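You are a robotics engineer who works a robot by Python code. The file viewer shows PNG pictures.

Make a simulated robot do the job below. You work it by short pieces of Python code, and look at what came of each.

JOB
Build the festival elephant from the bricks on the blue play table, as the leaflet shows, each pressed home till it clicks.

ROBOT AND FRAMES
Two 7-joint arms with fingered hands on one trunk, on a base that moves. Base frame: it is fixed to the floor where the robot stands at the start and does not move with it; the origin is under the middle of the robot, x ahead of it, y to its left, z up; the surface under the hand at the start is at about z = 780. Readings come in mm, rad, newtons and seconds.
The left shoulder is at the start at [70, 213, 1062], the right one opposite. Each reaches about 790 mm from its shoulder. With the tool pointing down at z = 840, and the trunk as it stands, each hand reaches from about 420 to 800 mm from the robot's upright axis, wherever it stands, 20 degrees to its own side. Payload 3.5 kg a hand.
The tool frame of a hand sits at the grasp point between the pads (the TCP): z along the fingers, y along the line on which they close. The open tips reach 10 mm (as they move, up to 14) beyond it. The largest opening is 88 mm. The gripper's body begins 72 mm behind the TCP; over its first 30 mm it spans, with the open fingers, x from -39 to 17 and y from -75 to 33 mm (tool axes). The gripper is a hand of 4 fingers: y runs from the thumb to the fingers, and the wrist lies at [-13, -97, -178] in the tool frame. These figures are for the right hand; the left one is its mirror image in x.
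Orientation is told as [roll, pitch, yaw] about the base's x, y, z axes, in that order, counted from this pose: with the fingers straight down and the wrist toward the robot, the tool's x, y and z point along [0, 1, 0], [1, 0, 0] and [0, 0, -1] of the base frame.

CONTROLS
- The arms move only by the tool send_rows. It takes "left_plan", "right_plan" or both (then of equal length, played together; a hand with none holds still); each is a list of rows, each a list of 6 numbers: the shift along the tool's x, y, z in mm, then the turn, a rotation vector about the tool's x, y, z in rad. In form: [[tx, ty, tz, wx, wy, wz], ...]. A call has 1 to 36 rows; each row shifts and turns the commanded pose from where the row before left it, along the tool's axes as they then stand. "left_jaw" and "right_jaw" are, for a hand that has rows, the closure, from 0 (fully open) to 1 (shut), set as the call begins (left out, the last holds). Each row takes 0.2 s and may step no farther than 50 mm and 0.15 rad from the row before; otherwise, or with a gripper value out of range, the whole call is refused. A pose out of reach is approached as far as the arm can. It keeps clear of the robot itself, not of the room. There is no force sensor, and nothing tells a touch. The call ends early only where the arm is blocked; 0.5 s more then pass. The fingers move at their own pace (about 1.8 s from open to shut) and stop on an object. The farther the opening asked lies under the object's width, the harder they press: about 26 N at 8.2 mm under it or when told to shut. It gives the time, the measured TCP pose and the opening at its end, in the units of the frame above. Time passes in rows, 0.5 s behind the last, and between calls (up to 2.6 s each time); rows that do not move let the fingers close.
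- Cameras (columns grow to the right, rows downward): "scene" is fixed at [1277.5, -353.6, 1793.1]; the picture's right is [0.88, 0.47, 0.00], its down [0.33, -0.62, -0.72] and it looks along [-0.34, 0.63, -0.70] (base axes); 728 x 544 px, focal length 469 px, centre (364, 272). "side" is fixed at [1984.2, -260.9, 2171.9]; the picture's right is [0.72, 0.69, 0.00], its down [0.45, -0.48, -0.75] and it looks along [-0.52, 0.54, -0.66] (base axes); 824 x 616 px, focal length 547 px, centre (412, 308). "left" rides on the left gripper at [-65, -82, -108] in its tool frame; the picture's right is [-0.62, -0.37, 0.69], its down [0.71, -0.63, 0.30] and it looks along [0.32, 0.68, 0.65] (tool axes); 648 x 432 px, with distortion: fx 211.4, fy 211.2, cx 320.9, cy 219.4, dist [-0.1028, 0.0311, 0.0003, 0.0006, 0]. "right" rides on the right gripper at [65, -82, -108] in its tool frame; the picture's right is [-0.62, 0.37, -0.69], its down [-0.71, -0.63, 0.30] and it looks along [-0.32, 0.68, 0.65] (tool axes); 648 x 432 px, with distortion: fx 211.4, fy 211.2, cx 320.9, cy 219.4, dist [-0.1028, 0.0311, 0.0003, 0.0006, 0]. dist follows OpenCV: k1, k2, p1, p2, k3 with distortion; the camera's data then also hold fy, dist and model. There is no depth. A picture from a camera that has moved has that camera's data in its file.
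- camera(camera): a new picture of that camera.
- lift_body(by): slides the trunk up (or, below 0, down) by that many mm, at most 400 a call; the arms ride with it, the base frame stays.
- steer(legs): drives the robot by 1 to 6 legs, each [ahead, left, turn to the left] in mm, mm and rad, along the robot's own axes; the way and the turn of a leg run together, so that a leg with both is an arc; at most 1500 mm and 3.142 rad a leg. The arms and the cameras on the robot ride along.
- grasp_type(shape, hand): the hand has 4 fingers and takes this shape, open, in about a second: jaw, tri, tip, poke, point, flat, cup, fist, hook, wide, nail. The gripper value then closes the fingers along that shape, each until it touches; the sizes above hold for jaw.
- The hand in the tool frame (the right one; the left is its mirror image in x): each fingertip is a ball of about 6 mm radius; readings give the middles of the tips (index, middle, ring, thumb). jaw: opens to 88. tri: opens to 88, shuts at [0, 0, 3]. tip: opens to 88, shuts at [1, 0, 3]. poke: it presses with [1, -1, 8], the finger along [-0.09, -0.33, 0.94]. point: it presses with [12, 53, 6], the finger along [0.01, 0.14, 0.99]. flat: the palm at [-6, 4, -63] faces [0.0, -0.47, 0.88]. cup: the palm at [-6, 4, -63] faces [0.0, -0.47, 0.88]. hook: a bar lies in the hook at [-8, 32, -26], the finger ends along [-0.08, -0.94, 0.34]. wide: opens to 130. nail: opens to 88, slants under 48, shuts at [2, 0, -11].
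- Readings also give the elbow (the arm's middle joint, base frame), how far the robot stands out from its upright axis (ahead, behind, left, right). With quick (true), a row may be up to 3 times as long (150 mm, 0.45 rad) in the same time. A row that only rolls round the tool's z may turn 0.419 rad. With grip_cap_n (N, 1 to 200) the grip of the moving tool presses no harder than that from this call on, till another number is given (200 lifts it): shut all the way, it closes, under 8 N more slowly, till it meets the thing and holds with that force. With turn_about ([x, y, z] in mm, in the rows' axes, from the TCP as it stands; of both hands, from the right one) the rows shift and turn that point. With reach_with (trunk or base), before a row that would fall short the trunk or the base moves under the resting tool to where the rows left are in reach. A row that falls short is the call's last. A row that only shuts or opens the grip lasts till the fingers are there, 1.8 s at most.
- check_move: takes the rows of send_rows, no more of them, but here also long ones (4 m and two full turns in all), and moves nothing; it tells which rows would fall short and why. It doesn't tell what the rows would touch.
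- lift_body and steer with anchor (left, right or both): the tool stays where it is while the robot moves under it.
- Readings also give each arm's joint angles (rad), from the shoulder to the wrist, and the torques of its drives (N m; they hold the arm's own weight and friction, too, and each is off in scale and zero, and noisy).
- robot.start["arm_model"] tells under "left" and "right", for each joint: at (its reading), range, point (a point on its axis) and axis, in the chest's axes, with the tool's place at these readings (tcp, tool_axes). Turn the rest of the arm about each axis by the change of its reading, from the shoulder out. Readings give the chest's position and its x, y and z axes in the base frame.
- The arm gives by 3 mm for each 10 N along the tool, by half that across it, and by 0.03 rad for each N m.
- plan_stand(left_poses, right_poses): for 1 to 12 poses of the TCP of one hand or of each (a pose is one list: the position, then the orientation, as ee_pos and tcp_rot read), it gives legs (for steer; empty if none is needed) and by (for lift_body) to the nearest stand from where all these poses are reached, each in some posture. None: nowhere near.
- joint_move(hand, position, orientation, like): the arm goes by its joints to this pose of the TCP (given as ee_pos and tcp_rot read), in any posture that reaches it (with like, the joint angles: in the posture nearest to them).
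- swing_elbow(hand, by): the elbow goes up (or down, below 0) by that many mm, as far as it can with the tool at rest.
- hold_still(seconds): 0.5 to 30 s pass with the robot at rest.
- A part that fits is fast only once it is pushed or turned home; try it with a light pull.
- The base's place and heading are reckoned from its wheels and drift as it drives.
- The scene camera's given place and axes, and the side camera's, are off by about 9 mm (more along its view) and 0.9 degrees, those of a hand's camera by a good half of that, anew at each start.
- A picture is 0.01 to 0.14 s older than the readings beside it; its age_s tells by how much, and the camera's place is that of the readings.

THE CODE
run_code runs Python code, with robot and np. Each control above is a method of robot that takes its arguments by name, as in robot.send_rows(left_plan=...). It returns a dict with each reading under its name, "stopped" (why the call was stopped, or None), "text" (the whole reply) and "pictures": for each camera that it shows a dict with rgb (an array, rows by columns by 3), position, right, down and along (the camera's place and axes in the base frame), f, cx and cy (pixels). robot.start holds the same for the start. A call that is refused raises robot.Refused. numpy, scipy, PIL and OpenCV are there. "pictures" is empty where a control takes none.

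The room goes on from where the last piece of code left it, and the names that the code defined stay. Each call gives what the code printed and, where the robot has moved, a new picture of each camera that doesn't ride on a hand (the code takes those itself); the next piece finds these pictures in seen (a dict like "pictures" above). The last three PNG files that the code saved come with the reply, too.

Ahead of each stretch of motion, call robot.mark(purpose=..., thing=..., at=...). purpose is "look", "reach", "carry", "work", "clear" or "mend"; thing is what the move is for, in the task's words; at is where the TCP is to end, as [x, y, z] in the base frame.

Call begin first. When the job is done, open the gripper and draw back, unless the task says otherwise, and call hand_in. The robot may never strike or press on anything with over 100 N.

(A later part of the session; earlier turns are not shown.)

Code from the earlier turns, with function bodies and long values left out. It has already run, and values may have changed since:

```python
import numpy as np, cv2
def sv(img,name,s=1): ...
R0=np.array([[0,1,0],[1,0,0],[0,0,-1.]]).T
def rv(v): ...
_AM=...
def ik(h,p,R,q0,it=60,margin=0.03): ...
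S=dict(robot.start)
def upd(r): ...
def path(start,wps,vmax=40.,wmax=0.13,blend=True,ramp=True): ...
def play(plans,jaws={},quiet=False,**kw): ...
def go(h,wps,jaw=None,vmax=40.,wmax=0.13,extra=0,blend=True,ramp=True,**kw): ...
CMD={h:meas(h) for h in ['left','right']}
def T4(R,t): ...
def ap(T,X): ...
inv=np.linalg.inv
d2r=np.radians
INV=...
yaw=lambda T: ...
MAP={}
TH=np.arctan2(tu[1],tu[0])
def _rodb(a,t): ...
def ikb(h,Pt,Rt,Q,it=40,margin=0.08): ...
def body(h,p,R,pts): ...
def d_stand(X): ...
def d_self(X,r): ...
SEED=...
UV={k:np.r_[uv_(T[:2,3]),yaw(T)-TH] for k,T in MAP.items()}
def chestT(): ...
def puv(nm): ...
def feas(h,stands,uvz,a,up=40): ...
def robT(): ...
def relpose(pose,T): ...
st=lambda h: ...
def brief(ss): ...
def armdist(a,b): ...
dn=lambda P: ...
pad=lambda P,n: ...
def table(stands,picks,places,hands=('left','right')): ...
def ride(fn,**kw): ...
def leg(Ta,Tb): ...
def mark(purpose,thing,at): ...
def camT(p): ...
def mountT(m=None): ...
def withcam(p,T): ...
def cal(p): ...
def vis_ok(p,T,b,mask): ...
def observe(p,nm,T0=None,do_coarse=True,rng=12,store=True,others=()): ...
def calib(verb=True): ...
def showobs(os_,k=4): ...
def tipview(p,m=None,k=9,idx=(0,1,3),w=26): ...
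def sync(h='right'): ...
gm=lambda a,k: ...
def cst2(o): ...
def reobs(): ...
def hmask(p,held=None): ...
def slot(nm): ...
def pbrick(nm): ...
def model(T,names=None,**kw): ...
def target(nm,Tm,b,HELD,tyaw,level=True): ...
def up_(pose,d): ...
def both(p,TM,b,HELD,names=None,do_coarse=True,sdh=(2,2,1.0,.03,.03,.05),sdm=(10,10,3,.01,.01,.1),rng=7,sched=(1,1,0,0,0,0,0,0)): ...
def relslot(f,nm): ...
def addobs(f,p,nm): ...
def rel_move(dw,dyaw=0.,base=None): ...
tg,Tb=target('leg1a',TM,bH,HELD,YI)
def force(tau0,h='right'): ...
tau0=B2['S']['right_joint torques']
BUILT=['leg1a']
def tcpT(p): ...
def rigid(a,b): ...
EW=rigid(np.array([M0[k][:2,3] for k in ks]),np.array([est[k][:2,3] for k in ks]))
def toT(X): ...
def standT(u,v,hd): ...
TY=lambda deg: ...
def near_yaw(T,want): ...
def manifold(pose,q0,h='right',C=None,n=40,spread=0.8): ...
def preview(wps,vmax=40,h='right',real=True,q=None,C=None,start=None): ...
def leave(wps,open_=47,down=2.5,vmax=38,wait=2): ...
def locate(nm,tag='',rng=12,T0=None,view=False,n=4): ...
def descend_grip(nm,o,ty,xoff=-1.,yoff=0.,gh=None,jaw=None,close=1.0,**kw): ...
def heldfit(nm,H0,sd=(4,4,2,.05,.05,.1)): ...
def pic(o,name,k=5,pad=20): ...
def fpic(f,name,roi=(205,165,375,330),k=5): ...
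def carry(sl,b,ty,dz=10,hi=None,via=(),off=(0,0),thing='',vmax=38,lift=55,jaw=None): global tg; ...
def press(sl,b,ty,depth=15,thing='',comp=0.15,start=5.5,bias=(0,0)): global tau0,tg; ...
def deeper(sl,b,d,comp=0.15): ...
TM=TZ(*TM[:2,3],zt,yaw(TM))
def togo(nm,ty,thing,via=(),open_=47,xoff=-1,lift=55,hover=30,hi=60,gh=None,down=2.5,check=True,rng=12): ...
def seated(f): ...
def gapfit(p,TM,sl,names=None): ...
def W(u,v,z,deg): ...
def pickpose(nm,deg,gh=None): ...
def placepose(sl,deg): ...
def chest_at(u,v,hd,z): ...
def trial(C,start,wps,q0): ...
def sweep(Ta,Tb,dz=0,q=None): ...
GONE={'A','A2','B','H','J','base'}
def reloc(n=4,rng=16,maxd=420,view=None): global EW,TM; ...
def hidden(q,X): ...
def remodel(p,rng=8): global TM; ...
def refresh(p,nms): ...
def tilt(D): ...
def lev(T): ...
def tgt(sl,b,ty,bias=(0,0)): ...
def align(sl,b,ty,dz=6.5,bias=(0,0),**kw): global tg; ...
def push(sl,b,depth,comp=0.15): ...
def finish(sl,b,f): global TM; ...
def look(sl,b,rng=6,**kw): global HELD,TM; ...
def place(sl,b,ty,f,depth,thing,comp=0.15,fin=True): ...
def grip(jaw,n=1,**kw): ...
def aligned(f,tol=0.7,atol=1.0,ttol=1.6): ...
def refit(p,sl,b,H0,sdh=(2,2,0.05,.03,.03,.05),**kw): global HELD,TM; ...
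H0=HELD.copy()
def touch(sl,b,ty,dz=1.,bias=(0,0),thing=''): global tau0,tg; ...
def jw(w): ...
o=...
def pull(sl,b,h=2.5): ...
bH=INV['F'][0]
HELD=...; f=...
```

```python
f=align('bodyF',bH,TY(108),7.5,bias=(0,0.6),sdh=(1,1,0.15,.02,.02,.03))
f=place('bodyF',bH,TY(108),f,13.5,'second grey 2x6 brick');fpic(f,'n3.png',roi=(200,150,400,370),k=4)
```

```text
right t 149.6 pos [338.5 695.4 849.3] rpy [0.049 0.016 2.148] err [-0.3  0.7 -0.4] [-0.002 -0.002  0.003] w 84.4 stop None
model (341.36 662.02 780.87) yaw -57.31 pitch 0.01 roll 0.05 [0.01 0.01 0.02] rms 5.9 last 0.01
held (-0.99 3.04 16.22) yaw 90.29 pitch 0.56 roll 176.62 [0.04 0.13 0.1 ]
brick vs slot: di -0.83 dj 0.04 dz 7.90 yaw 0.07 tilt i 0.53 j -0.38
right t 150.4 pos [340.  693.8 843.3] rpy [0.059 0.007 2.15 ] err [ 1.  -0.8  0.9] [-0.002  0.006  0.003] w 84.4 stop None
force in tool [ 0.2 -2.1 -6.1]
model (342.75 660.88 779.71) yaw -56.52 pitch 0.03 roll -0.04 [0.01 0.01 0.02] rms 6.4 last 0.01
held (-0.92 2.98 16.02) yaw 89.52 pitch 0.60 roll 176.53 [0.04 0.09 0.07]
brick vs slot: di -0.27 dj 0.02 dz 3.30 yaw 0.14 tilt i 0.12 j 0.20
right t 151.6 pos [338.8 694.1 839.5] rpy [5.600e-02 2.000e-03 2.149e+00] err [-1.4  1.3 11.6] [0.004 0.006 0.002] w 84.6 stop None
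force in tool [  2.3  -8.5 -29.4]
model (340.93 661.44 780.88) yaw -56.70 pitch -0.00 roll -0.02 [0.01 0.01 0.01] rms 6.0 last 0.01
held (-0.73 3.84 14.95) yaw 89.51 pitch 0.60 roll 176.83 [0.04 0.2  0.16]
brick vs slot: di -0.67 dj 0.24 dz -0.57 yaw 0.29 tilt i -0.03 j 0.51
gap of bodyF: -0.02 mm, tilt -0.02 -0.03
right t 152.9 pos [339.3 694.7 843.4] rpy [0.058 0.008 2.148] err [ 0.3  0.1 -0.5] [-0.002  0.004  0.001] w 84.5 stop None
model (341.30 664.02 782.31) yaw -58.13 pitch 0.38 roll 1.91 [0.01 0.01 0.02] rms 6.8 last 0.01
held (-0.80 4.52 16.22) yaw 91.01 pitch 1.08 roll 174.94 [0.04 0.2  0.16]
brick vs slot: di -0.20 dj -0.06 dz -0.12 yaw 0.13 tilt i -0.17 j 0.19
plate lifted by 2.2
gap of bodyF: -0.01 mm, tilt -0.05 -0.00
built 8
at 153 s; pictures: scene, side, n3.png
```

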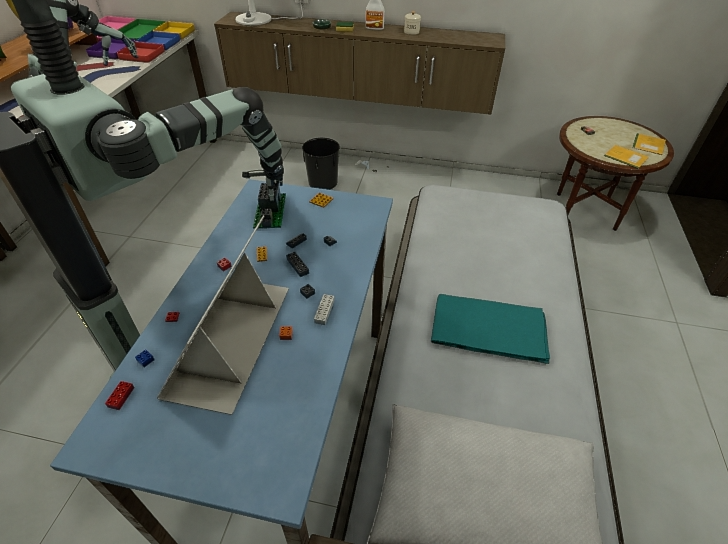

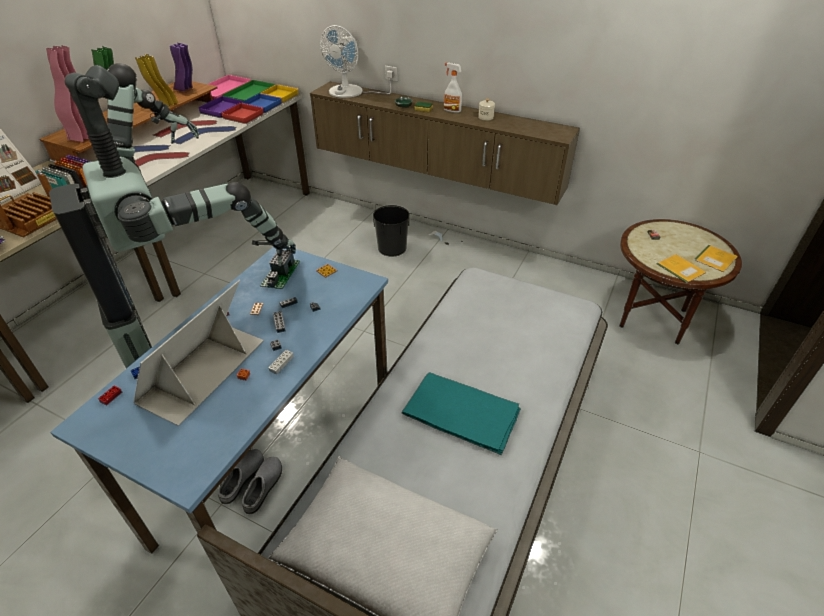

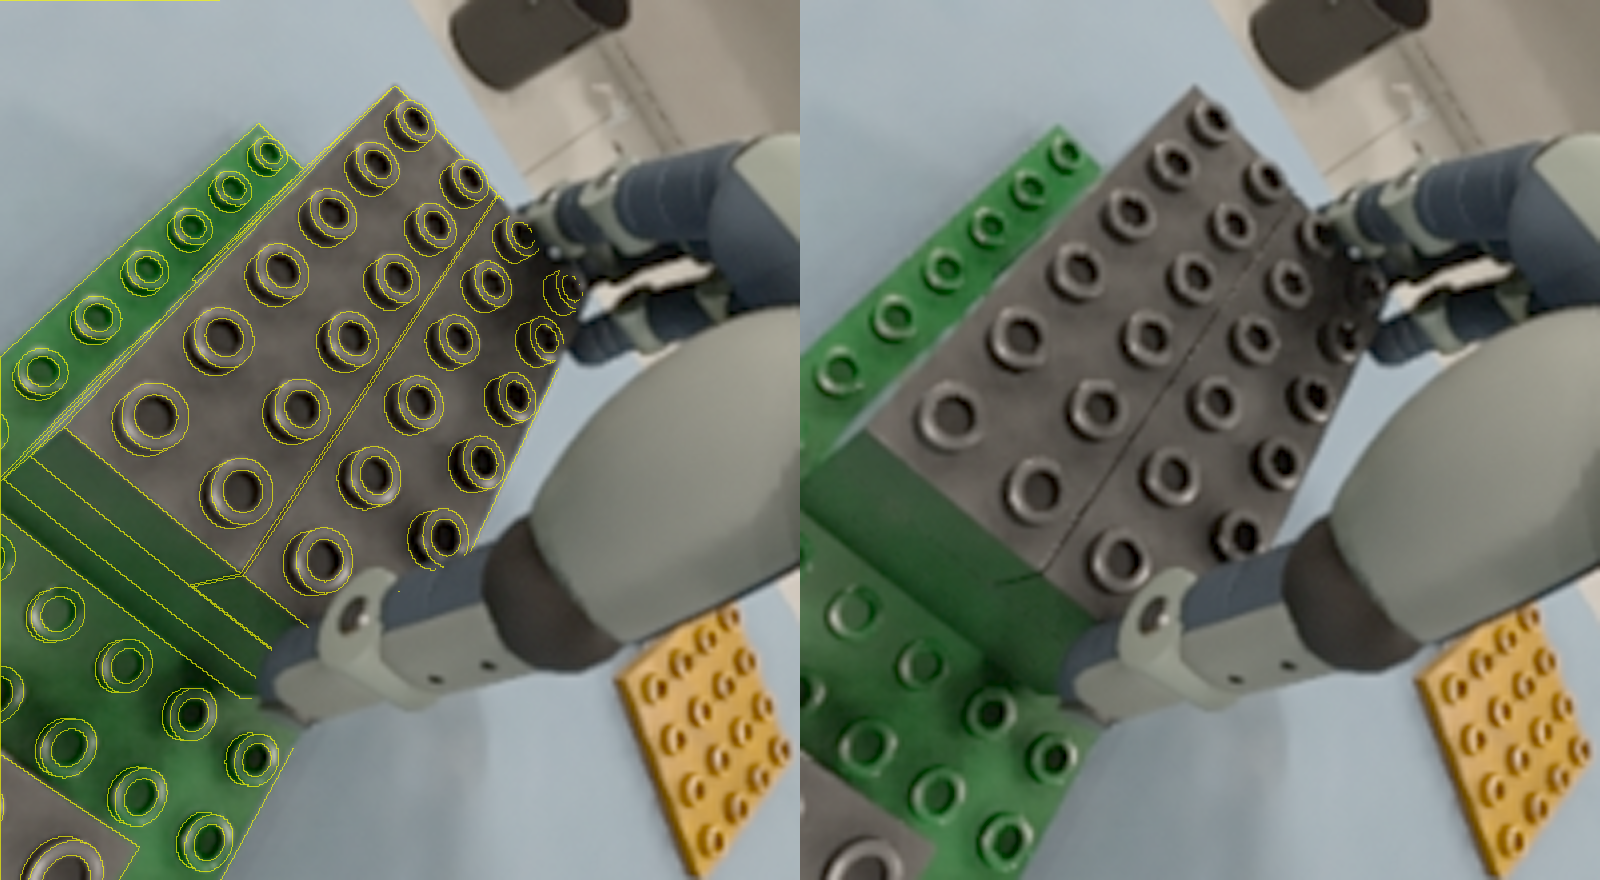

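```python
def leave(wps,open_=47,down=2.5,vmax=38,wait=2):
    c=up_(CMD['right'],-down);P=[c]*(1+wait)+path(c,wps,vmax)
    return play({'right':P},{'right':jw(open_)})
def shape(sh): r=robot.grasp_type(shape=sh,hand='right');upd(r);print(sh,S['right_width'],S['right_fingertips'])
o=togo('I',TY(146),'last grey 2x2 brick',via=[W(390,780,890,130)],open_=112,down=2.5,hover=48,hi=65,lift=45)
if o and o['rms']<8:
    shape('tri')
    HELD,oh=descend_grip('I',o,TY(146),-1,jaw=jw(48),n=2);bH=INV['I'][0]
    if HELD is not None:
        GONE.add('I');f=carry('trunk2',bH,TY(108),dz=12,lift=60,via=[W(385,770,885,135)],thing='last grey 2x2 brick (trunk)');fpic(f,'o1.png',k=4)
```

```text
rows 15 e 0 leaf 91 self 54 q [ 1.69  0.79 -0.35  1.32 -0.92 -0.65 -1.93] q4max 1.51 worst leaf (91, 0) lowest arm z 982
every row is in reach
right t 157.3 pos [683.6 401.3 843.2] rpy [-1.000e-03 -5.000e-03  2.835e+00] err [ 3.8  0.2 -0.8] [0.002 0.004 0.002] w 113.0 stop None
[1.663, 0.806, -0.333, 1.285, -0.932, -0.67, -1.922]
73 I (682.55 405.54 778.79) yaw -17.60 pitch 0.11 roll 0.01 rms 5.1 last 0.01
  in tool (-3.66 1.96 64.43) yaw -89.97 pitch 0.17 roll 179.95
tri 82.5 [[8.6, 50.3, 1.7], [-6.9, 51.6, 2.3], [-21.0, -5.3, -40.7], [1.4, -51.3, 1.1]]
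right t 160.4 pos [680.5 405.1 796.1] rpy [2.000e-03 7.000e-03 2.835e+00] err [-1.7  0.5  1.3] [-0.004 -0.006  0.001] w 49.0 stop None
74 I (682.97 405.48 779.02) yaw -17.39 pitch -0.22 roll 0.06 rms 5.9 last 0.01
  in tool (-1.14 -2.12 17.10) yaw -90.18 pitch -0.18 roll -179.82
right t 162.3 pos [680.5 405.1 796.2] rpy [2.000e-03 7.000e-03 2.835e+00] err [-1.7  0.5  1.4] [-0.004 -0.006  0.001] w 22.0 stop None
[[6.1, 17.5, 3.2], [-7.9, 17.5, 3.3], [-20.8, -5.4, -50.7], [0.6, -19.5, 1.8]]
held (-1.83 0.74 16.67) yaw -89.01 pitch 0.37 roll -177.82 rms 3.8 [0.12 0.11 0.14]
rows 14 e 0 leaf 78 self 67 q [ 1.77  0.12  0.24  1.75 -0.27  0.36 -1.  ] q4max 1.82 worst leaf (78, 9) lowest arm z 991
every row is in reach
right t 166.4 pos [373.4 608.1 854.3] rpy [ 1.000e-03 -7.000e-03  2.149e+00] err [-0.1 -0.6  1.4] [0.005 0.005 0.005] w 22.1 stop None
[1.787, 0.138, 0.236, 1.777, -0.283, 0.367, -1.018]
model (341.40 660.18 781.41) yaw -57.67 pitch 0.16 roll 0.01 [0.03 0.04 0.03] rms 5.8 last 0.03
held (-2.03 0.60 16.44) yaw -89.50 pitch 0.14 roll -178.18 [0.08 0.27 0.23]
brick vs slot: di -2.99 dj 1.21 dz 12.41 yaw 0.30 tilt i 1.75 j 0.10
at 166 s; pictures: scene, side, o1.png
```

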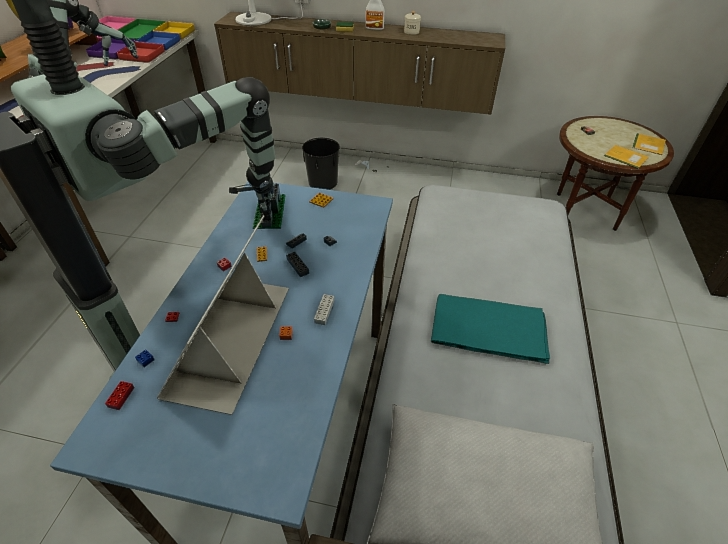

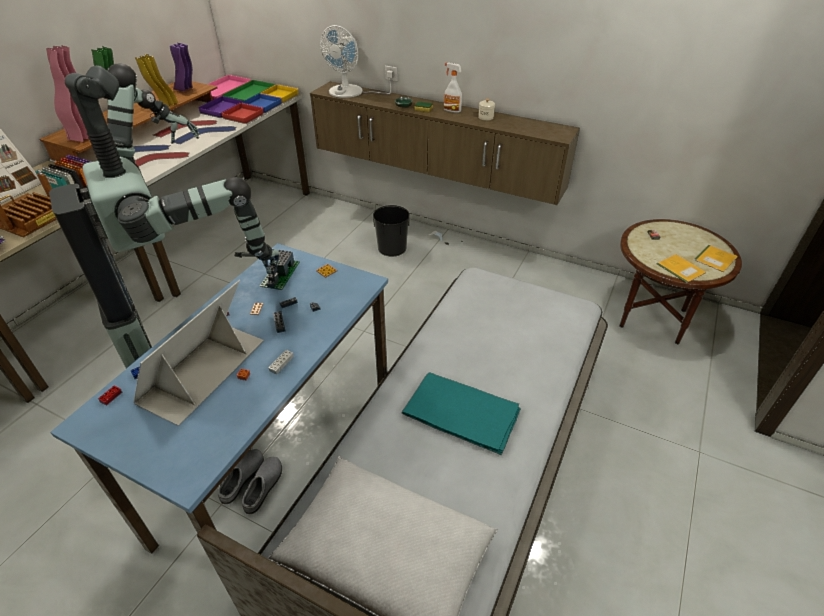

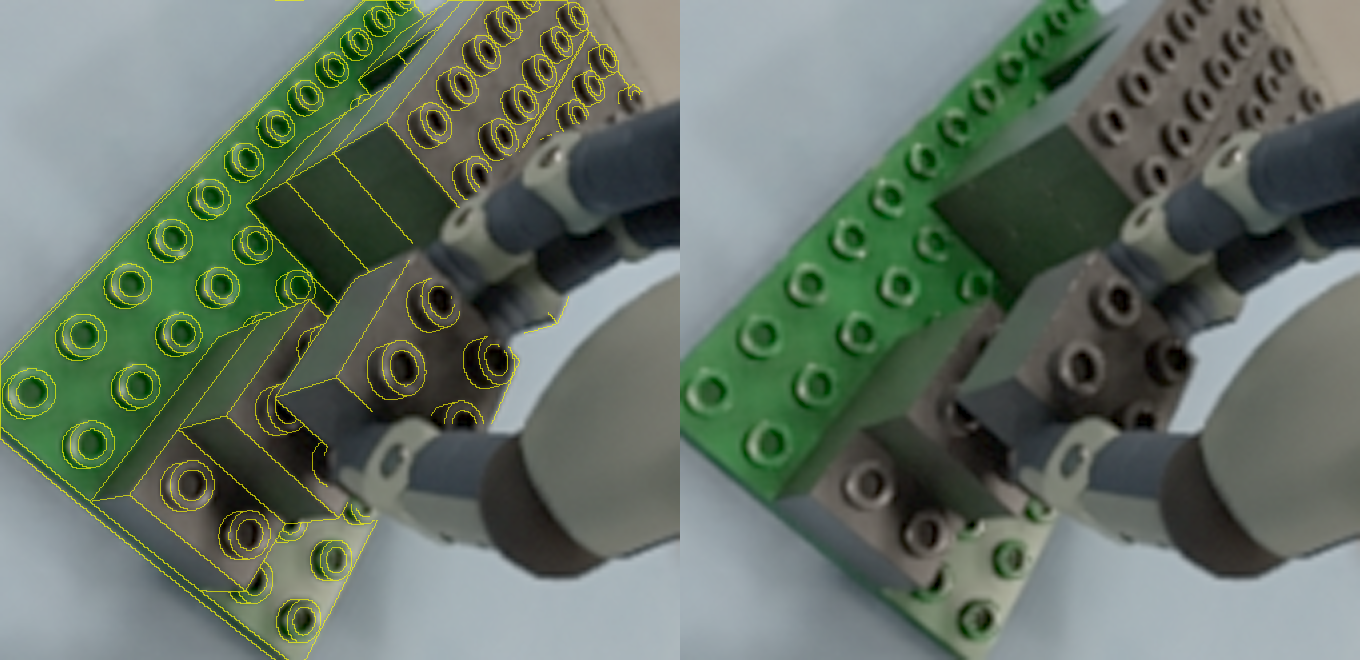

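```python
def place(sl,b,ty,f,depth,thing,comp=0.2,fin=True):
    for k in range(2):
        if aligned(f,1.0,1.2) and f['D'][2,3]<13: break
        f=align(sl,b,ty,7,sdh=(1,1,0.15,.02,.02,.03))
    if not aligned(f,1.0,1.2): print('NOT ALIGNED');return f
    f=touch(sl,b,ty,thing=thing)
    if not aligned(f,0.8,1.0): print('OFF AT TOUCH');return f
    f=push(sl,b,depth,comp)
    return finish(sl,b,f) if fin else f
f=place('trunk2',bH,TY(108),f,9.5,'last grey 2x2 brick',comp=0.22);fpic(f,'o2.png',k=4)
```

```text
right t 167.8 pos [374.1 605.1 847.7] rpy [ 0.025 -0.004  2.139] err [-0.2 -0.1 -1.2] [ 0.    -0.002 -0.005] w 22.1 stop None
model (341.50 660.07 779.32) yaw -57.72 pitch 0.05 roll -0.09 [0.03 0.04 0.03] rms 6.0 last 0.05
held (-2.03 0.84 16.47) yaw -89.67 pitch -0.16 roll -178.26 [0.08 0.16 0.13]
brick vs slot: di -0.26 dj -0.26 dz 7.70 yaw -0.06 tilt i 0.40 j 0.34
right t 168.7 pos [372.9 605.5 843.7] rpy [0.025 0.005 2.137] err [-1.5  0.4  2.7] [-0.002 -0.003 -0.003] w 22.0 stop None
force in tool [  0.1  -3.7 -10.4]
model (340.51 660.11 780.67) yaw -57.87 pitch 0.01 roll 0.01 [0.02 0.04 0.03] rms 6.2 last 0.02
held (-2.26 0.74 16.27) yaw -89.90 pitch 0.32 roll -178.97 [0.09 0.13 0.08]
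brick vs slot: di -0.40 dj 0.24 dz 2.50 yaw 0.22 tilt i -0.41 j -0.62
right t 169.6 pos [374.  605.2 839.3] rpy [ 0.026 -0.005  2.135] err [-1.7  2.   8.8] [ 0.006  0.003 -0.005] w 22.1 stop None
force in tool [  0.4  -6.  -27.3]
model (341.51 659.83 780.55) yaw -57.80 pitch 0.09 roll -0.08 [0.03 0.04 0.03] rms 6.0 last 0.01
held (-1.94 -0.11 14.61) yaw -90.32 pitch 0.96 roll -178.99 [0.1  0.52 0.42]
brick vs slot: di 0.30 dj -0.12 dz -0.02 yaw 0.47 tilt i -0.39 j -0.76
gap of trunk2: -0.22 mm, tilt -0.41 -0.49
right t 170.6 pos [375.1 603.5 842.9] rpy [0.023 0.007 2.137] err [ 0.7 -1.6  0.4] [-0.002 -0.006 -0.003] w 21.8 stop None
model (341.39 656.08 781.74) yaw -55.71 pitch -0.97 roll 0.12 [0.02 0.03 0.03] rms 6.2 last 0.01
held (-2.11 0.23 16.22) yaw -92.08 pitch 1.15 roll -179.02 [0.1  0.52 0.44]
brick vs slot: di -0.08 dj 0.06 dz -0.38 yaw 0.26 tilt i -0.46 j -0.54
plate lifted by 2.3
gap of trunk2: -0.23 mm, tilt -0.44 -0.52
built 9
at 171 s; pictures: scene, side, o2.png
```

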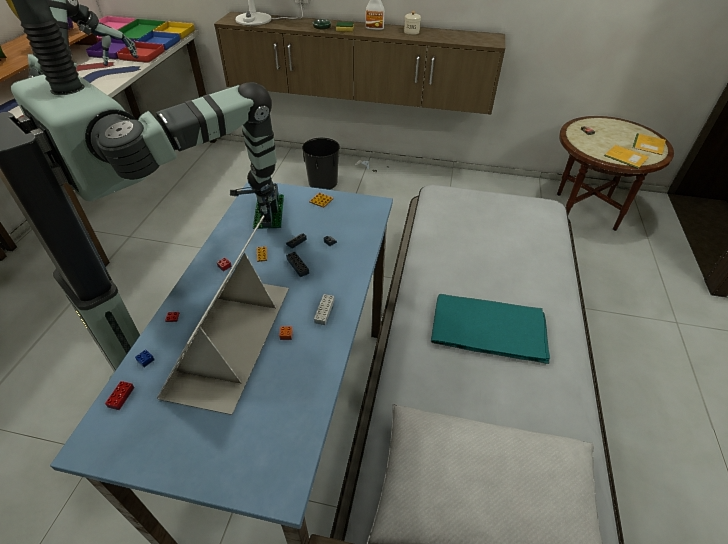

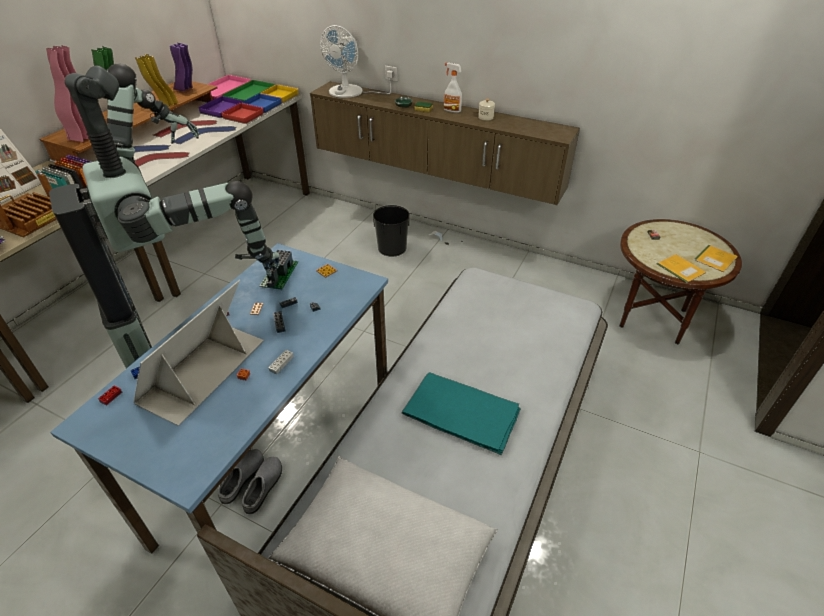

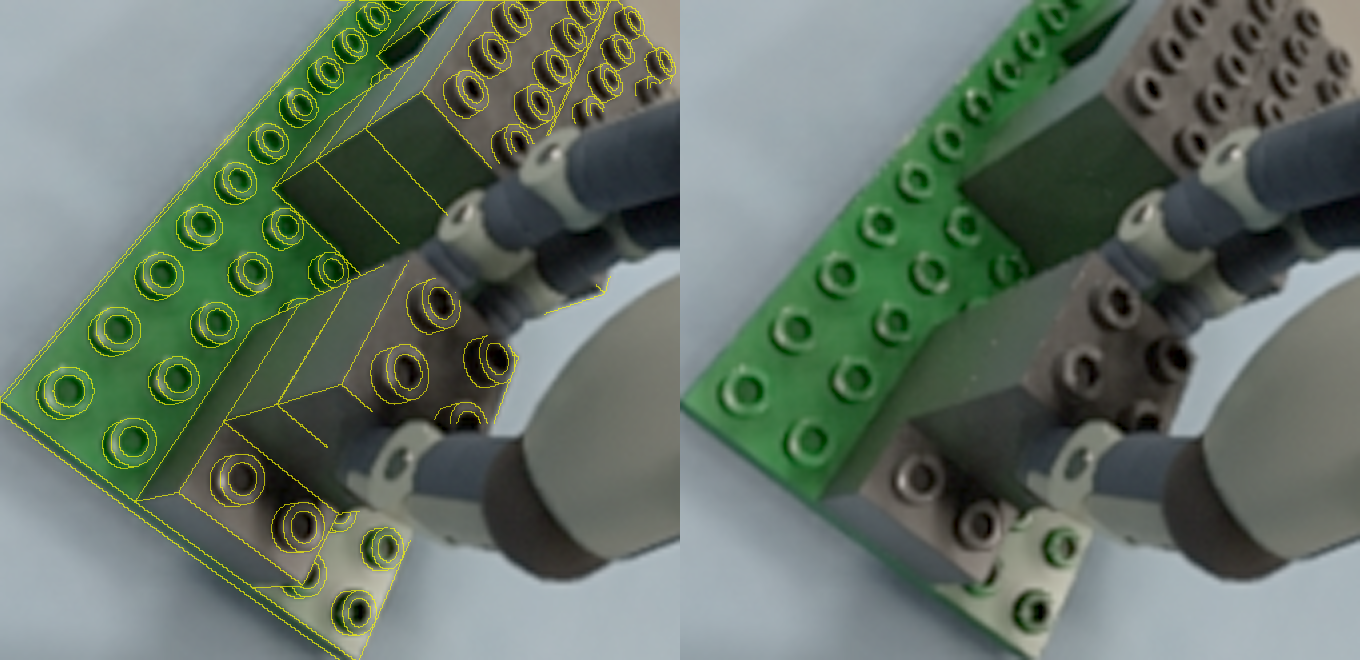

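```python
def uvy(T): return np.r_[toT(T[:3,3])[:2],yaw(T)-TH-yaw(EW)]
for k in MAP: UV[k]=uvy(MAP[k])
UV['base']=uvy(TM);bi=np.array([np.cos(UV['base'][2]),np.sin(UV['base'][2])]);bj=np.array([-bi[1],bi[0]])
def puv(nm): return np.r_[toT((TM@slot(nm))[:3,3])]+[0,0,15]
print(UV['base'],uvy(chestT()))
stands=np.array([[u,v,d2r(hd),z] for u,v,hd,z in[(-156,540,58,1273),(-170,620,55,1273),(-175,640,42,1273),(-190,700,50,1273),(-200,700,40,1240),(-230,740,40,1240),(-260,770,32,1240),(-285,785,30,1200),(-300,720,25,1240)]])
F=table(stands,['L','red24','E','K','white','yel24','redpl','orange','blue','yel44','red22'],['rump','head','brow','yel24','red22'],('right',))
```

```text
[144.64608031 937.43057148  -1.29535261] [-153.26675234  538.2786278     0.99381956]
-156 540 58 1273 L:148,-32,58 red24:89,179,-91 E:-46,134,-136 K:55 white:89,179,-91,-1 yel24:-158,-68,22 redpl: orange:102,-168 blue:-117 yel44: red22: >rump:16,106 >head:16,106,-164 >brow:16,106,-164 >yel24:16,106 >red22:106,-164
-170 620 55 1273 L:148,-122,-32,58 red24:179,-91 E:-46,134,-136 K:55,145,-35 white:89,-91,-1 yel24:-158,-68,22 redpl:-164 orange:102,-168 blue:63,-117 yel44:71 red22: >rump:16,106,-164 >head:16,106,-164 >brow:-74,16,106,-164 >yel24:16,106,-164 >red22:16,106,-164
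-175 640 42 1273 L:148,-32,58 red24:89,179,-91,-1 E:-46,134,-136 K:55,-35 white:89,-91,-1 yel24:-158,-68,22 redpl:106,-164 orange:102,-168 blue:63,153,-117 yel44: red22:-123 >rump:16,106 >head:16,106,-164 >brow:16,106,-164 >yel24:16,106,-164 >red22:106,-164
-190 700 50 1273 L:148,-122,-32,58 red24:179,-91,-1 E:-46,134,-136 K:55,145,-35 white:-91 yel24:-158,-68,22 redpl:106,-164,-74 orange:-168 blue:-27,63,153,-117 yel44:71 red22:-123 >rump:16,106,-164 >head:-74,16,106,-164 >brow:-74,16,106,-164 >yel24:16,106,-164 >red22:16,106,-164
-200 700 40 1240 L:148,-122,-32,58 red24:89,179,-91,-1 E:-46,134,-136 K:55,-35 white:89,-91 yel24:-158,-68,22 redpl:106,-164 orange:-168 blue:-27,63,153,-117 yel44:71 red22:-123 >rump:106,-164 >head:16,106,-164 >brow:16,106,-164 >yel24:16,106,-164 >red22:16,106,-164
-230 740 40 1240 L:148,-122,-32,58 red24:179,-91,-1 E:-46,134,-136 K:55,-35 white:-91 yel24:-158,-68 redpl:16,106,-164 orange: blue:-27,63,153,-117 yel44:71 red22:-123 >rump:16,106,-164 >head:-74,16,106,-164 >brow:-74,16,106,-164 >yel24:16,106,-164 >red22:16,106,-164
-260 770 32 1240 L:148,-32,58 red24:179,-91,-1 E:-46 K:55,-35 white: yel24:-158,-68,22 redpl:16,106,-164 orange: blue:-27,63,153,-117 yel44:71 red22:57,-123 >rump:16,106,-164 >head:16,106,-164 >brow:-74,16,106,-164 >yel24:16,106,-164 >red22:16,106,-164
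-285 785 30 1200 L:148,-32,58 red24:-91,-1 E:-46 K:55,-35 white: yel24:-158,-68,22 redpl:16,106,-164 orange: blue:-27,63,153,-117 yel44:71 red22:-123 >rump:16,106,-164 >head:16,106,-164 >brow:-74,16,106,-164 >yel24:16,106,-164 >red22:16,106,-164
-300 720 25 1240 L:-32,58 red24:89,179,-91,-1 E:-46 K: white: yel24:-158,-68,22 redpl:16,106,-164,-74 orange: blue:-27,63,153,-117 yel44: red22:57,-123 >rump:16,106 >head:16,106 >brow:16,106,-164 >yel24:16,106 >red22:16,106
at 171 s; pictures: none, as the robot has not moved
```

```python
def chain(C,legs_,q0,start):
    out=[];q,e=ik('right',ap(inv(C),start[0]),C[:3,:3].T@start[1],q0);cur=start
    for name,wps in legs_:
        e,l,sf,q,mg=trial(C,cur,wps,q);cur=wps[-1];out.append('%s e%.0f l%.0f s%.0f m%.2f'%(name,e,l,sf,mg))
    return out,q
def trip(nm,deg,sl,pdeg,via=(),hz=70):
    g=pickpose(nm,deg);t=placepose(sl,pdeg)
    return [(nm,list(via)+[up_(g,hz),g]),('>'+sl,[up_(g,hz)]+list(via)[::-1]+[up_(t,45),t,up_(t,45)])]
start=up_(placepose('trunk2',106),45);q0=np.array(S['right_joint angles'])
for stn in[(-170,620,55,1273),(-175,650,50,1273),(-200,700,45,1273),(-240,750,38,1250)]:
    C=chest_at(*stn);print(stn)
    L_=trip('red24',179,'red24',106,[W(60,700,890,150),W(45,400,870,179)])+trip('L',58,'rump',16)+trip('E',224,'head',196,[W(250,850,920,120)])
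    print('  ',' | '.join(chain(C,L_,q0,start)[0]))
    L_=trip('K',145,'brow',16)+trip('white',89,'white',16,[W(420,760,890,80)])+trip('yel24',-68,'yel24',16)
    print('  ',' | '.join(chain(C,L_,q0,start)[0]))
```

```text
(-170, 620, 55, 1273)
   red24 e90 l-10 s58 m0.03 | >red24 e89 l-10 s14 m0.03 | L e0 l69 s17 m0.06 | >rump e0 l70 s9 m0.03 | E e0 l80 s15 m0.09 | >head e0 l79 s48 m0.18
   K e0 l50 s89 m0.42 | >brow e0 l74 s18 m0.14 | white e0 l57 s25 m0.21 | >white e0 l58 s26 m0.20 | yel24 e0 l54 s27 m0.13 | >yel24 e0 l54 s15 m0.09
(-175, 650, 50, 1273)
   red24 e87 l-6 s55 m0.03 | >red24 e87 l-5 s13 m0.03 | L e0 l69 s17 m0.06 | >rump e0 l70 s9 m0.03 | E e0 l80 s15 m0.09 | >head e0 l79 s45 m0.09
   K e0 l44 s85 m0.36 | >brow e0 l65 s7 m0.05 | white e0 l51 s15 m0.12 | >white e0 l58 s11 m0.07 | yel24 e0 l54 s12 m0.09 | >yel24 e0 l54 s8 m0.03
(-200, 700, 45, 1273)
   red24 e77 l9 s68 m0.03 | >red24 e76 l10 s14 m0.03 | L e0 l62 s19 m0.07 | >rump e0 l64 s8 m0.03 | E e0 l80 s14 m0.08 | >head e0 l79 s40 m0.10
   K e2 l52 s86 m0.16 | >brow e0 l84 s47 m0.03 | white e0 l12 s59 m0.11 | >white e0 l33 s40 m0.06 | yel24 e0 l54 s39 m0.03 | >yel24 e0 l54 s23 m0.04
(-240, 750, 38, 1250)
   red24 e66 l22 s73 m0.03 | >red24 e151 l-35 s14 m0.03 | L e0 l55 s19 m0.07 | >rump e0 l58 s4 m0.03 | E e0 l80 s10 m0.09 | >head e0 l79 s38 m0.17
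   K e31 l64 s88 m0.23 | >brow e403 l-29 s77 m0.03 | white e373 l-31 s107 m0.03 | >white e216 l-16 s25 m0.03 | yel24 e208 l100 s20 m0.03 | >yel24 e193 l102 s19 m0.03
at 171 s; pictures: none, as the robot has not moved
```

```python
def comfort(stands,uvz,deg):
    h='right';n=len(stands);rg=np.random.default_rng(1);sd=np.r_[SEED[h],SEED[h]+rg.normal(0,.4,SEED[h].shape),[[1.7,.5,-.4,1.4,-.8,-.6,-2.],[1.8,.2,.3,1.6,0,0,0]]];ns=len(sd)
    st=np.repeat(stands,ns,0);Rb=_rodb([0,0,1],st[:,2]);o=st[:,[0,1,3]]
    Pt=np.einsum('nji,nj->ni',Rb,np.array(uvz)-o);Rt=_rodb([0,0,1],d2r(deg)-st[:,2])@R0
    Q,e,p,R,pts=ikb(h,Pt,Rt,np.tile(sd,(n,1)),30,0.1);X,r=body(h,p,R,pts);ds=d_self(X,r)
    cl=(d_stand(X@Rb.transpose(0,2,1)+o[:,None])-r).min(1);m=_AM[h]['rng'];mg=np.minimum(Q-m[:,0],m[:,1]-Q);mg[:,3]=np.minimum(mg[:,3]*1.5,Q[:,3]-0.3)
    sc=np.where(e<1,np.minimum(np.minimum(mg.min(1),ds/120),(cl-15)/50),-1);return np.clip(sc.reshape(n,ns).max(1),-.1,.5)
stands=np.array([[u,v,d2r(hd),z] for u,v in[(-165,560),(-175,640),(-190,720),(-250,700),(-250,790),(-320,760),(-320,850)] for hd in(25,40,55,70) for z in(1180,1270)])
items=[('red24',-1),('red24',-91),('red24',179),('L',58),('L',238),('E',224),('K',145),('K',-35),('white',89),('white',-91),('yel24',-68),('redpl',196),('redpl',106),('redpl',16),('blue',-27),('blue',-117),('red22',237),('red22',57),('yel44',71),('orange',192)]
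CF={it:comfort(stands,[*UV[it[0]][:2],800],it[1]) for it in items}
for sl,dg in[('rump',16),('rump',196),('red24',106),('head',16),('head',196),('brow',16),('brow',196),('red22',106)]: CF['>'+sl,dg]=comfort(stands,puv(sl),dg)
print(' '.join('%d:%s%d'%(i,*k) for i,k in enumerate(CF)))
print(' '*22+' '.join('%2d'%i for i in range(len(CF))))
for i,st_ in enumerate(stands):
    v=[CF[k][i] for k in CF]
    if sum(x>0.2 for x in v)>=13: print('%5d %4d %3d %5d  '%(st_[0],st_[1],round(np.degrees(st_[2])),st_[3]),' '.join(' .' if x<0.05 else '%2d'%(x*10) for x in v))
```

```text
0:red24-1 1:red24-91 2:red24179 3:L58 4:L238 5:E224 6:K145 7:K-35 8:white89 9:white-91 10:yel24-68 11:redpl196 12:redpl106 13:redpl16 14:blue-27 15:blue-117 16:red22237 17:red2257 18:yel4471 19:orange192 20:>rump16 21:>rump196 22:>red24106 23:>head16 24:>head196 25:>brow16 26:>brow196 27:>red22106
                       0  1  2  3  4  5  6  7  8  9 10 11 12 13 14 15 16 17 18 19 20 21 22 23 24 25 26 27
 -165  560  40  1270    2  5  5  5  .  1  .  .  5  2  1  1  2  1  1  3  2  4  .  5  .  .  3  1  .  2  1  4
 -165  560  55  1180    1  3  5  5  3  4  5  4  5  5  3  .  .  .  .  .  .  .  5  2  1  1  5  1  5  2  5  5
 -165  560  55  1270    1  5  5  5  1  5  .  3  5  5  3  2  1  .  .  3  2  3  .  3  1  .  5  2  4  1  4  5
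 -165  560  70  1180    .  1  4  4  4  4  5  5  5  5  4  .  .  .  .  0  .  .  5  1  2  5  5  2  5  2  5  5
 -165  560  70  1270    1  3  3  5  5  5  5  5  5  5  4  1  1  .  1  3  1  2  5  5  2  5  5  2  5  3  5  5
 -175  640  25  1270    5  5  5  4  .  .  .  .  3  .  .  3  3  1  3  3  3  4  .  1  .  .  2  1  .  2  .  3
 -175  640  40  1180    2  4  5  5  1  3  3  2  5  4  3  .  .  .  1  .  1  .  4  4  0  .  5  1  3  1  4  5
 -175  640  40  1270    2  5  5  5  1  4  .  3  5  5  2  3  2  1  1  3  2  2  1  5  0  .  5  2  2  2  3  5
 -175  640  55  1180    1  5  5  5  3  4  5  5  5  5  4  .  .  1  1  2  .  .  5  2  1  4  5  2  5  1  5  5
 -175  640  55  1270    1  5  5  5  4  5  4  5  5  5  4  3  2  1  1  3  2  2  5  4  2  3  5  1  5  2  4  5
 -175  640  70  1180    .  2  3  3  4  4  5  5  5  5  3  2  1  .  .  2  .  .  5  2  2  5  4  2  5  .  5  3
 -175  640  70  1270    3  5  1  5  5  5  5  5  5  5  5  3  1  .  2  3  2  1  5  5  2  5  5  3  5  2  5  5
 -190  720  25  1180    5  5  2  5  1  2  .  2  .  2  2  1  2  1  4  3  2  .  3  1  0  .  5  1  1  1  2  5
 -190  720  25  1270    5  5  5  5  .  3  .  3  .  .  2  3  4  4  5  3  3  4  .  .  0  .  5  3  1  3  2  5
 -190  720  40  1180    2  5  5  5  3  3  5  4  3  5  3  2  2  2  3  3  1  .  5  4  1  2  5  1  3  2  2  5
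 -190  720  40  1270    2  5  5  5  3  4  .  4  1  5  3  3  2  3  3  3  3  4  5  2  2  2  5  2  2  2  2  5
 -190  720  55  1180    1  5  5  3  4  4  5  5  3  5  2  3  1  1  2  3  .  .  5  1  2  5  4  1  5  .  4  2
 -190  720  55  1270    4  5  4  5  5  5  5  5  .  5  4  3  3  1  3  3  3  1  5  3  1  5  5  1  5  1  4  4
 -190  720  70  1180    1  3  1  2  4  1  5  5  2  5  .  3  2  .  1  3  .  .  5  5  1  5  1  .  5  .  4  .
 -190  720  70  1270    .  5  .  3  5  5  5  5  0  5  5  3  2  .  4  3  3  2  5  3  2  5  5  2  5  .  5  2
 -250  700  25  1180    5  5  3  5  .  0  .  2  .  .  2  2  4  .  3  3  3  1  .  .  .  .  5  2  1  2  1  5
 -250  700  25  1270    5  5  5  5  .  .  .  .  .  .  2  3  4  4  5  3  3  4  .  .  .  .  5  3  .  4  1  5
 -250  700  40  1180    3  5  5  5  3  3  .  4  .  1  3  3  3  2  4  3  3  .  5  .  1  2  5  3  3  2  2  5
 -250  700  40  1270    3  5  5  5  .  1  .  3  .  .  3  3  4  4  4  3  3  4  1  .  3  1  5  3  2  3  3  5
 -250  700  55  1180    1  5  5  5  3  3  3  5  .  5  5  3  3  1  2  3  3  .  5  .  2  5  5  2  5  1  5  5
 -250  700  55  1270    3  5  4  5  4  5  .  5  .  4  4  3  3  2  4  3  3  4  5  .  3  5  5  3  5  3  5  5
 -250  700  70  1180    2  5  2  4  3  3  5  5  .  5  3  3  3  1  2  3  1  .  5  .  3  5  4  .  5  .  5  2
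 -250  700  70  1270    .  5  .  4  5  5  .  5  .  5  5  3  3  1  4  3  3  4  5  .  4  5  5  4  5  2  5  4
 -250  790  25  1180    5  5  5  5  1  3  .  3  .  .  3  1  5  4  4  3  3  1  5  .  1  1  5  2  2  3  1  5
 -250  790  25  1270    5  5  2  5  .  .  .  2  .  .  3  3  4  4  5  3  3  4  2  .  3  .  5  4  2  4  2  5
 -250  790  40  1180    2  5  5  5  2  3  .  5  .  5  4  3  3  3  3  3  3  1  5  .  2  3  5  1  2  .  2  5
 -250  790  40  1270    2  5  .  5  3  4  .  5  .  .  4  3  5  4  5  3  3  4  5  .  3  3  5  4  2  4  2  5
 -250  790  55  1180    .  5  .  4  4  3  5  5  .  5  3  3  3  2  3  3  2  2  5  .  1  5  3  .  4  .  4  2
 -250  790  55  1270    .  5  .  4  5  5  .  5  .  3  5  3  4  2  5  3  3  4  5  .  2  5  5  3  4  1  4  4
 -250  790  70  1180    .  3  .  5  3  1  5  5  .  5  1  3  2  .  3  3  2  3  5  .  .  5  1  .  3  .  2  .
 -250  790  70  1270    .  1  .  5  5  5  1  5  .  3  5  3  .  .  5  3  3  3  5  .  3  5  5  1  4  .  3  2
 -320  760  25  1180    5  5  4  5  .  .  .  1  .  .  3  3  5  4  5  3  3  4  .  .  2  .  5  4  2  5  3  5
 -320  760  25  1270    5  5  .  5  .  .  .  .  .  .  3  3  4  4  5  3  3  4  .  .  3  .  5  5  0  5  2  5
 -320  760  40  1180    4  5  4  5  1  1  .  5  .  .  4  2  4  4  5  3  3  3  5  .  4  4  5  3  4  3  4  5
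 -320  760  40  1270    5  5  .  5  .  .  .  2  .  .  4  3  5  4  5  3  3  4  .  .  4  3  5  5  4  5  4  5
 -320  760  55  1180    4  5  .  5  3  3  .  5  .  .  5  3  5  2  3  3  3  3  5  .  4  5  5  2  5  1  5  5
 -320  760  55  1270    .  5  .  5  2  0  .  5  .  .  5  3  5  3  5  3  3  4  5  .  4  5  5  5  5  4  5  5
 -320  760  70  1180    .  4  .  5  3  3  .  5  .  1  5  3  3  1  4  3  3  4  5  .  2  5  5  .  5  .  4  4
 -320  760  70  1270    .  2  .  5  5  3  .  5  .  .  5  3  2  1  5  3  3  4  5  .  5  5  5  4  5  3  4  5
 -320  850  25  1180    4  5  .  5  0  .  .  4  .  .  4  2  4  4  5  3  3  4  5  .  3  2  5  5  2  4  3  5
 -320  850  25  1270    .  5  .  5  .  .  .  .  .  .  4  3  5  4  5  3  3  4  .  .  5  1  5  5  3  5  3  5
 -320  850  40  1180    .  5  .  5  3  3  .  5  .  .  5  2  4  4  5  3  3  4  5  .  3  3  5  2  4  1  4  5
 -320  850  40  1270    .  4  .  5  1  .  .  5  .  .  5  3  4  4  5  3  3  4  5  .  4  3  5  5  4  4  4  5
 -320  850  55  1180    .  4  .  5  4  3  .  5  .  .  5  3  4  3  4  3  3  4  5  .  2  5  5  .  4  .  3  4
 -320  850  55  1270    .  .  .  5  5  1  .  5  .  .  5  3  3  3  5  3  3  4  5  .  5  5  5  3  5  2  4  5
 -320  850  70  1180    .  .  .  5  2  5  .  5  .  .  4  3  .  .  4  3  3  3  5  .  .  4  4  .  2  .  2  2
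 -320  850  70  1270    .  .  .  5  5  3  .  5  .  .  5  3  .  3  .  2  3  4  5  .  3  5  5  2  3  2  2  5
at 171 s; pictures: none, as the robot has not moved
```

```python
import inspect, time
import linecache
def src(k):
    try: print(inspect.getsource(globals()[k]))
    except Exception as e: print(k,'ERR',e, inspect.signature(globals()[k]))
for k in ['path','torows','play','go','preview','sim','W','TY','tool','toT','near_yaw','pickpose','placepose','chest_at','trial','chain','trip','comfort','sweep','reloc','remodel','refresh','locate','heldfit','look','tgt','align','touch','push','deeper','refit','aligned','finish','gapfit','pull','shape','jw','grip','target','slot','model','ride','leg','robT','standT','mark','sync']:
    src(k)
```

```text
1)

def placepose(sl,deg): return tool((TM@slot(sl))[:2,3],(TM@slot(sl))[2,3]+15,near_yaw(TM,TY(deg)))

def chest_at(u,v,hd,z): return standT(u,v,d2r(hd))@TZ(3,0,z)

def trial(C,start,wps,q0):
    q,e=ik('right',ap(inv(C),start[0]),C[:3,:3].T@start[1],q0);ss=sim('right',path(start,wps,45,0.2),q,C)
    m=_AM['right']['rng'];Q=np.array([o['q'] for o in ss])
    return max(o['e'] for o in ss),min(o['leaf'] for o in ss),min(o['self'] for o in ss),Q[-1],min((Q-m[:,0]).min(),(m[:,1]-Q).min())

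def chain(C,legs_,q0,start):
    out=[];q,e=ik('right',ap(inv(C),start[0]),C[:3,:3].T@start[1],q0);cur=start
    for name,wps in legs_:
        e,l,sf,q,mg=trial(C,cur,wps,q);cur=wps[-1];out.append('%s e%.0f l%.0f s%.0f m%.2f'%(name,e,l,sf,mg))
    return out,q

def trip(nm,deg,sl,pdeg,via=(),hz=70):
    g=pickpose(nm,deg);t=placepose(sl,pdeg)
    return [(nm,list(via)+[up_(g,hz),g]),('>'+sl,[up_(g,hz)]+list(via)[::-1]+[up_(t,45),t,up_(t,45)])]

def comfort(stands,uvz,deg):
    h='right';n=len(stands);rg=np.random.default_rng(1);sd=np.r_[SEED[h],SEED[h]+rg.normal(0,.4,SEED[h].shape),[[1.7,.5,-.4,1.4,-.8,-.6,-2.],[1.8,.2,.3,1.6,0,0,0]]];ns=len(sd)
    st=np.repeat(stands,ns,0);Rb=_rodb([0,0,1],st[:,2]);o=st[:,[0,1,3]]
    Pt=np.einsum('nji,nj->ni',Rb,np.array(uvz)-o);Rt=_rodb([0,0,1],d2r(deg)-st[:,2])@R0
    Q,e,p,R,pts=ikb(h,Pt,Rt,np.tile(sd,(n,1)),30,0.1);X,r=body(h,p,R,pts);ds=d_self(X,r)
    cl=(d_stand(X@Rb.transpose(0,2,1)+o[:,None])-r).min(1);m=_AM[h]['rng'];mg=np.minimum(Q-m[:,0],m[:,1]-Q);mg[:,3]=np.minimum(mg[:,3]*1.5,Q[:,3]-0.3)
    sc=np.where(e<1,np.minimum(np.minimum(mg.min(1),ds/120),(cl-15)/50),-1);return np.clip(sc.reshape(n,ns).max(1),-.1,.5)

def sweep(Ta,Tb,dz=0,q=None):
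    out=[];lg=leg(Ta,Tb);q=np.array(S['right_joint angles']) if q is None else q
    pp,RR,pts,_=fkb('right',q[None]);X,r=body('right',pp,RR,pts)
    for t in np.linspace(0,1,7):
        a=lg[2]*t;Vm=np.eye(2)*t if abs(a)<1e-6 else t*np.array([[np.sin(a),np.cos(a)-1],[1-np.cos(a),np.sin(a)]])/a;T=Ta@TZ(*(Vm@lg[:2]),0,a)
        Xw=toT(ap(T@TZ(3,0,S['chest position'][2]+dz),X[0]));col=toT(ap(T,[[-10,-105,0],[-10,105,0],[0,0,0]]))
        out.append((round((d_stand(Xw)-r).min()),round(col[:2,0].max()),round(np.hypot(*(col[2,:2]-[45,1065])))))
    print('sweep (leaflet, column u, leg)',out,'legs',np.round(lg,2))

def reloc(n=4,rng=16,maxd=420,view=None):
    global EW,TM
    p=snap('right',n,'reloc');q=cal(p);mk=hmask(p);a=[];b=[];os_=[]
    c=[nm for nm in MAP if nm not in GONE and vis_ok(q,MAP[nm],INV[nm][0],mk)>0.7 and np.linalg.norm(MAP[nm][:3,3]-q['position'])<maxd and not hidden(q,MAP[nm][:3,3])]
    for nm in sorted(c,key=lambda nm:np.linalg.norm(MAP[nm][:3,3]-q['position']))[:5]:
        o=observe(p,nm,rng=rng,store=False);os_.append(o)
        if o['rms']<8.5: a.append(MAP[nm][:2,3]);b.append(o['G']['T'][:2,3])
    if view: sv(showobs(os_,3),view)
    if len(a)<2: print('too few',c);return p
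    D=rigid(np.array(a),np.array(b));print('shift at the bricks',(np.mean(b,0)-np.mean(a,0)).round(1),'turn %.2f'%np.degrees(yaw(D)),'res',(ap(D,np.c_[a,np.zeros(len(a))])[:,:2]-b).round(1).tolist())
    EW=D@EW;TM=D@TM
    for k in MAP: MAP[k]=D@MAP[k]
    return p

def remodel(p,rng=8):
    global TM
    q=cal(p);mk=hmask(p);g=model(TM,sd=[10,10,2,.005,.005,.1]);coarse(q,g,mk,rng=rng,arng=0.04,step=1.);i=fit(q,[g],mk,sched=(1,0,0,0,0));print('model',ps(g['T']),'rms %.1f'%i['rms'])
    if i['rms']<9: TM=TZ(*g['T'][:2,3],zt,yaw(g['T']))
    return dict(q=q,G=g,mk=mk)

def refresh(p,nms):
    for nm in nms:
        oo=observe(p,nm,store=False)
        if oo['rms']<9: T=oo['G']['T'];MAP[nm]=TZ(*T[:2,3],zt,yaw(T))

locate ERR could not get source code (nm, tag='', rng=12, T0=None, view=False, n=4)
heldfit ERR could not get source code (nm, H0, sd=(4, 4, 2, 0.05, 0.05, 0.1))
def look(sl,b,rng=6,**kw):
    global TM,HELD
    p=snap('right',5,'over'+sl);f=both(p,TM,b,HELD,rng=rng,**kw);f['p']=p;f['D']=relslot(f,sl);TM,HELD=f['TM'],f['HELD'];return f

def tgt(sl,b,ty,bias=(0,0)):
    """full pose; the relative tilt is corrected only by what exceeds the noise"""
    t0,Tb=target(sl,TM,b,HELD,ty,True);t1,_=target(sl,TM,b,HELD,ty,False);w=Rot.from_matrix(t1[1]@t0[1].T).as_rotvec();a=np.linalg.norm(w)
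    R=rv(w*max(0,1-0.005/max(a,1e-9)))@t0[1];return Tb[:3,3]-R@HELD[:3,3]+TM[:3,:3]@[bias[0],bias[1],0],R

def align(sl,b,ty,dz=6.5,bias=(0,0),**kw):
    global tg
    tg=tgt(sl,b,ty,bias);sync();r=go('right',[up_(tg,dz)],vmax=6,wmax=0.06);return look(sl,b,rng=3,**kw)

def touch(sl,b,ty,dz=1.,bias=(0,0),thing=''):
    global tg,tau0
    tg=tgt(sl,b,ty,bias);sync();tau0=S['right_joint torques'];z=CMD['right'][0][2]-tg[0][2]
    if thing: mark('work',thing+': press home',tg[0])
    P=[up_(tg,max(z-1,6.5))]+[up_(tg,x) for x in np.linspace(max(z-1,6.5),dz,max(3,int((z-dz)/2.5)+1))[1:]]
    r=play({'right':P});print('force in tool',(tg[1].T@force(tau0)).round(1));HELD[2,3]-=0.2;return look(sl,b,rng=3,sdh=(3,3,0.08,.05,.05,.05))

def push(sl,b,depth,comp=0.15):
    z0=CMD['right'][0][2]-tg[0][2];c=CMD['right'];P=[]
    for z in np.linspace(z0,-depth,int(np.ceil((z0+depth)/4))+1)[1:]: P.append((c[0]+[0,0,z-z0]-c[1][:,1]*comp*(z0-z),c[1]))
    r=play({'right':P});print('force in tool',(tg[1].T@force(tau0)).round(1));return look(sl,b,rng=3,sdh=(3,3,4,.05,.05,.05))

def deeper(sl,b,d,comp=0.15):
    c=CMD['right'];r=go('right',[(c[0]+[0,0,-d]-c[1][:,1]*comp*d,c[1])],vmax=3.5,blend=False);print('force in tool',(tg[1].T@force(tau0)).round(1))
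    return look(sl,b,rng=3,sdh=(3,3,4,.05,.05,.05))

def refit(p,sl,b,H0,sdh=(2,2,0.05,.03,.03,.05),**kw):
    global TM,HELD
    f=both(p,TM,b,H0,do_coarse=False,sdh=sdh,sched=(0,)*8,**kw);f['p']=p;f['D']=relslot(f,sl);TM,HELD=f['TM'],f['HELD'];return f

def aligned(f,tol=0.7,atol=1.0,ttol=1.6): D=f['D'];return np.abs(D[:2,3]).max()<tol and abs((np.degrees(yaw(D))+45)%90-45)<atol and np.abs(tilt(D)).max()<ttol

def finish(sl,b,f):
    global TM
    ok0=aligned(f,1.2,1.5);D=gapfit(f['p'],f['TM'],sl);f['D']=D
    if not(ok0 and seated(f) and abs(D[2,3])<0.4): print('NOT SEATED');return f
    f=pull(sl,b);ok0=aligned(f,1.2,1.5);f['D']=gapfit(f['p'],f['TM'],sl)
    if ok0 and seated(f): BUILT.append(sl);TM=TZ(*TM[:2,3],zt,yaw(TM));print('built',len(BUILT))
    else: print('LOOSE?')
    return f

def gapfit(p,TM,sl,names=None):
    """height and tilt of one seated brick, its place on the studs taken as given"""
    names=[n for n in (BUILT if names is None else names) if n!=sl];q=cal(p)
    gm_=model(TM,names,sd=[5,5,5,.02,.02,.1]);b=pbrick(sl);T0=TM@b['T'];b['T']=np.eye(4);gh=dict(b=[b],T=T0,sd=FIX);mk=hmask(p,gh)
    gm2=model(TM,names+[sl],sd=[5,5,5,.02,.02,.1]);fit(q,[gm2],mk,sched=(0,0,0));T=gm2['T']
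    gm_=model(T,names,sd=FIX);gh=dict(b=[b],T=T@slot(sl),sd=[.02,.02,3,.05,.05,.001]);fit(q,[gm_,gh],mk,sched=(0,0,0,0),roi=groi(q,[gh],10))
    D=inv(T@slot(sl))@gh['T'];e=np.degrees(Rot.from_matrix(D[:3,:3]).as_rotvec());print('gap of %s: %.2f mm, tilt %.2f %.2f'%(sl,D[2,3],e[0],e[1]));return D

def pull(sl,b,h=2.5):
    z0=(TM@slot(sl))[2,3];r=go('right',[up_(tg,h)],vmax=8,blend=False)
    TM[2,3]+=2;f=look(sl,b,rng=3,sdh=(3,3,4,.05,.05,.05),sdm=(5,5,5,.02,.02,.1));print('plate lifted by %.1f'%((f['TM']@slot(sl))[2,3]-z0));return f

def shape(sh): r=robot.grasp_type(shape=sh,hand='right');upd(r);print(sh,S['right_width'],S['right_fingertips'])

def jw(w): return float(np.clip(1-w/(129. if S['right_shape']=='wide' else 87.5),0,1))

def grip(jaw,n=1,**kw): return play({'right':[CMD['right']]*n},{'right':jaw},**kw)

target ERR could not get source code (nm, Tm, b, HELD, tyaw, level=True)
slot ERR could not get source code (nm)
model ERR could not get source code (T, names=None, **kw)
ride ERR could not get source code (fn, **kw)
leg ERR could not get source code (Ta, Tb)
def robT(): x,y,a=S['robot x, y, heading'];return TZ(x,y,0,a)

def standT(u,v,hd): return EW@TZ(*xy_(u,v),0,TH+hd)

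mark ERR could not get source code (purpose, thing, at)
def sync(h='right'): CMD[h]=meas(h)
at 171 s; pictures: none, as the robot has not moved
```

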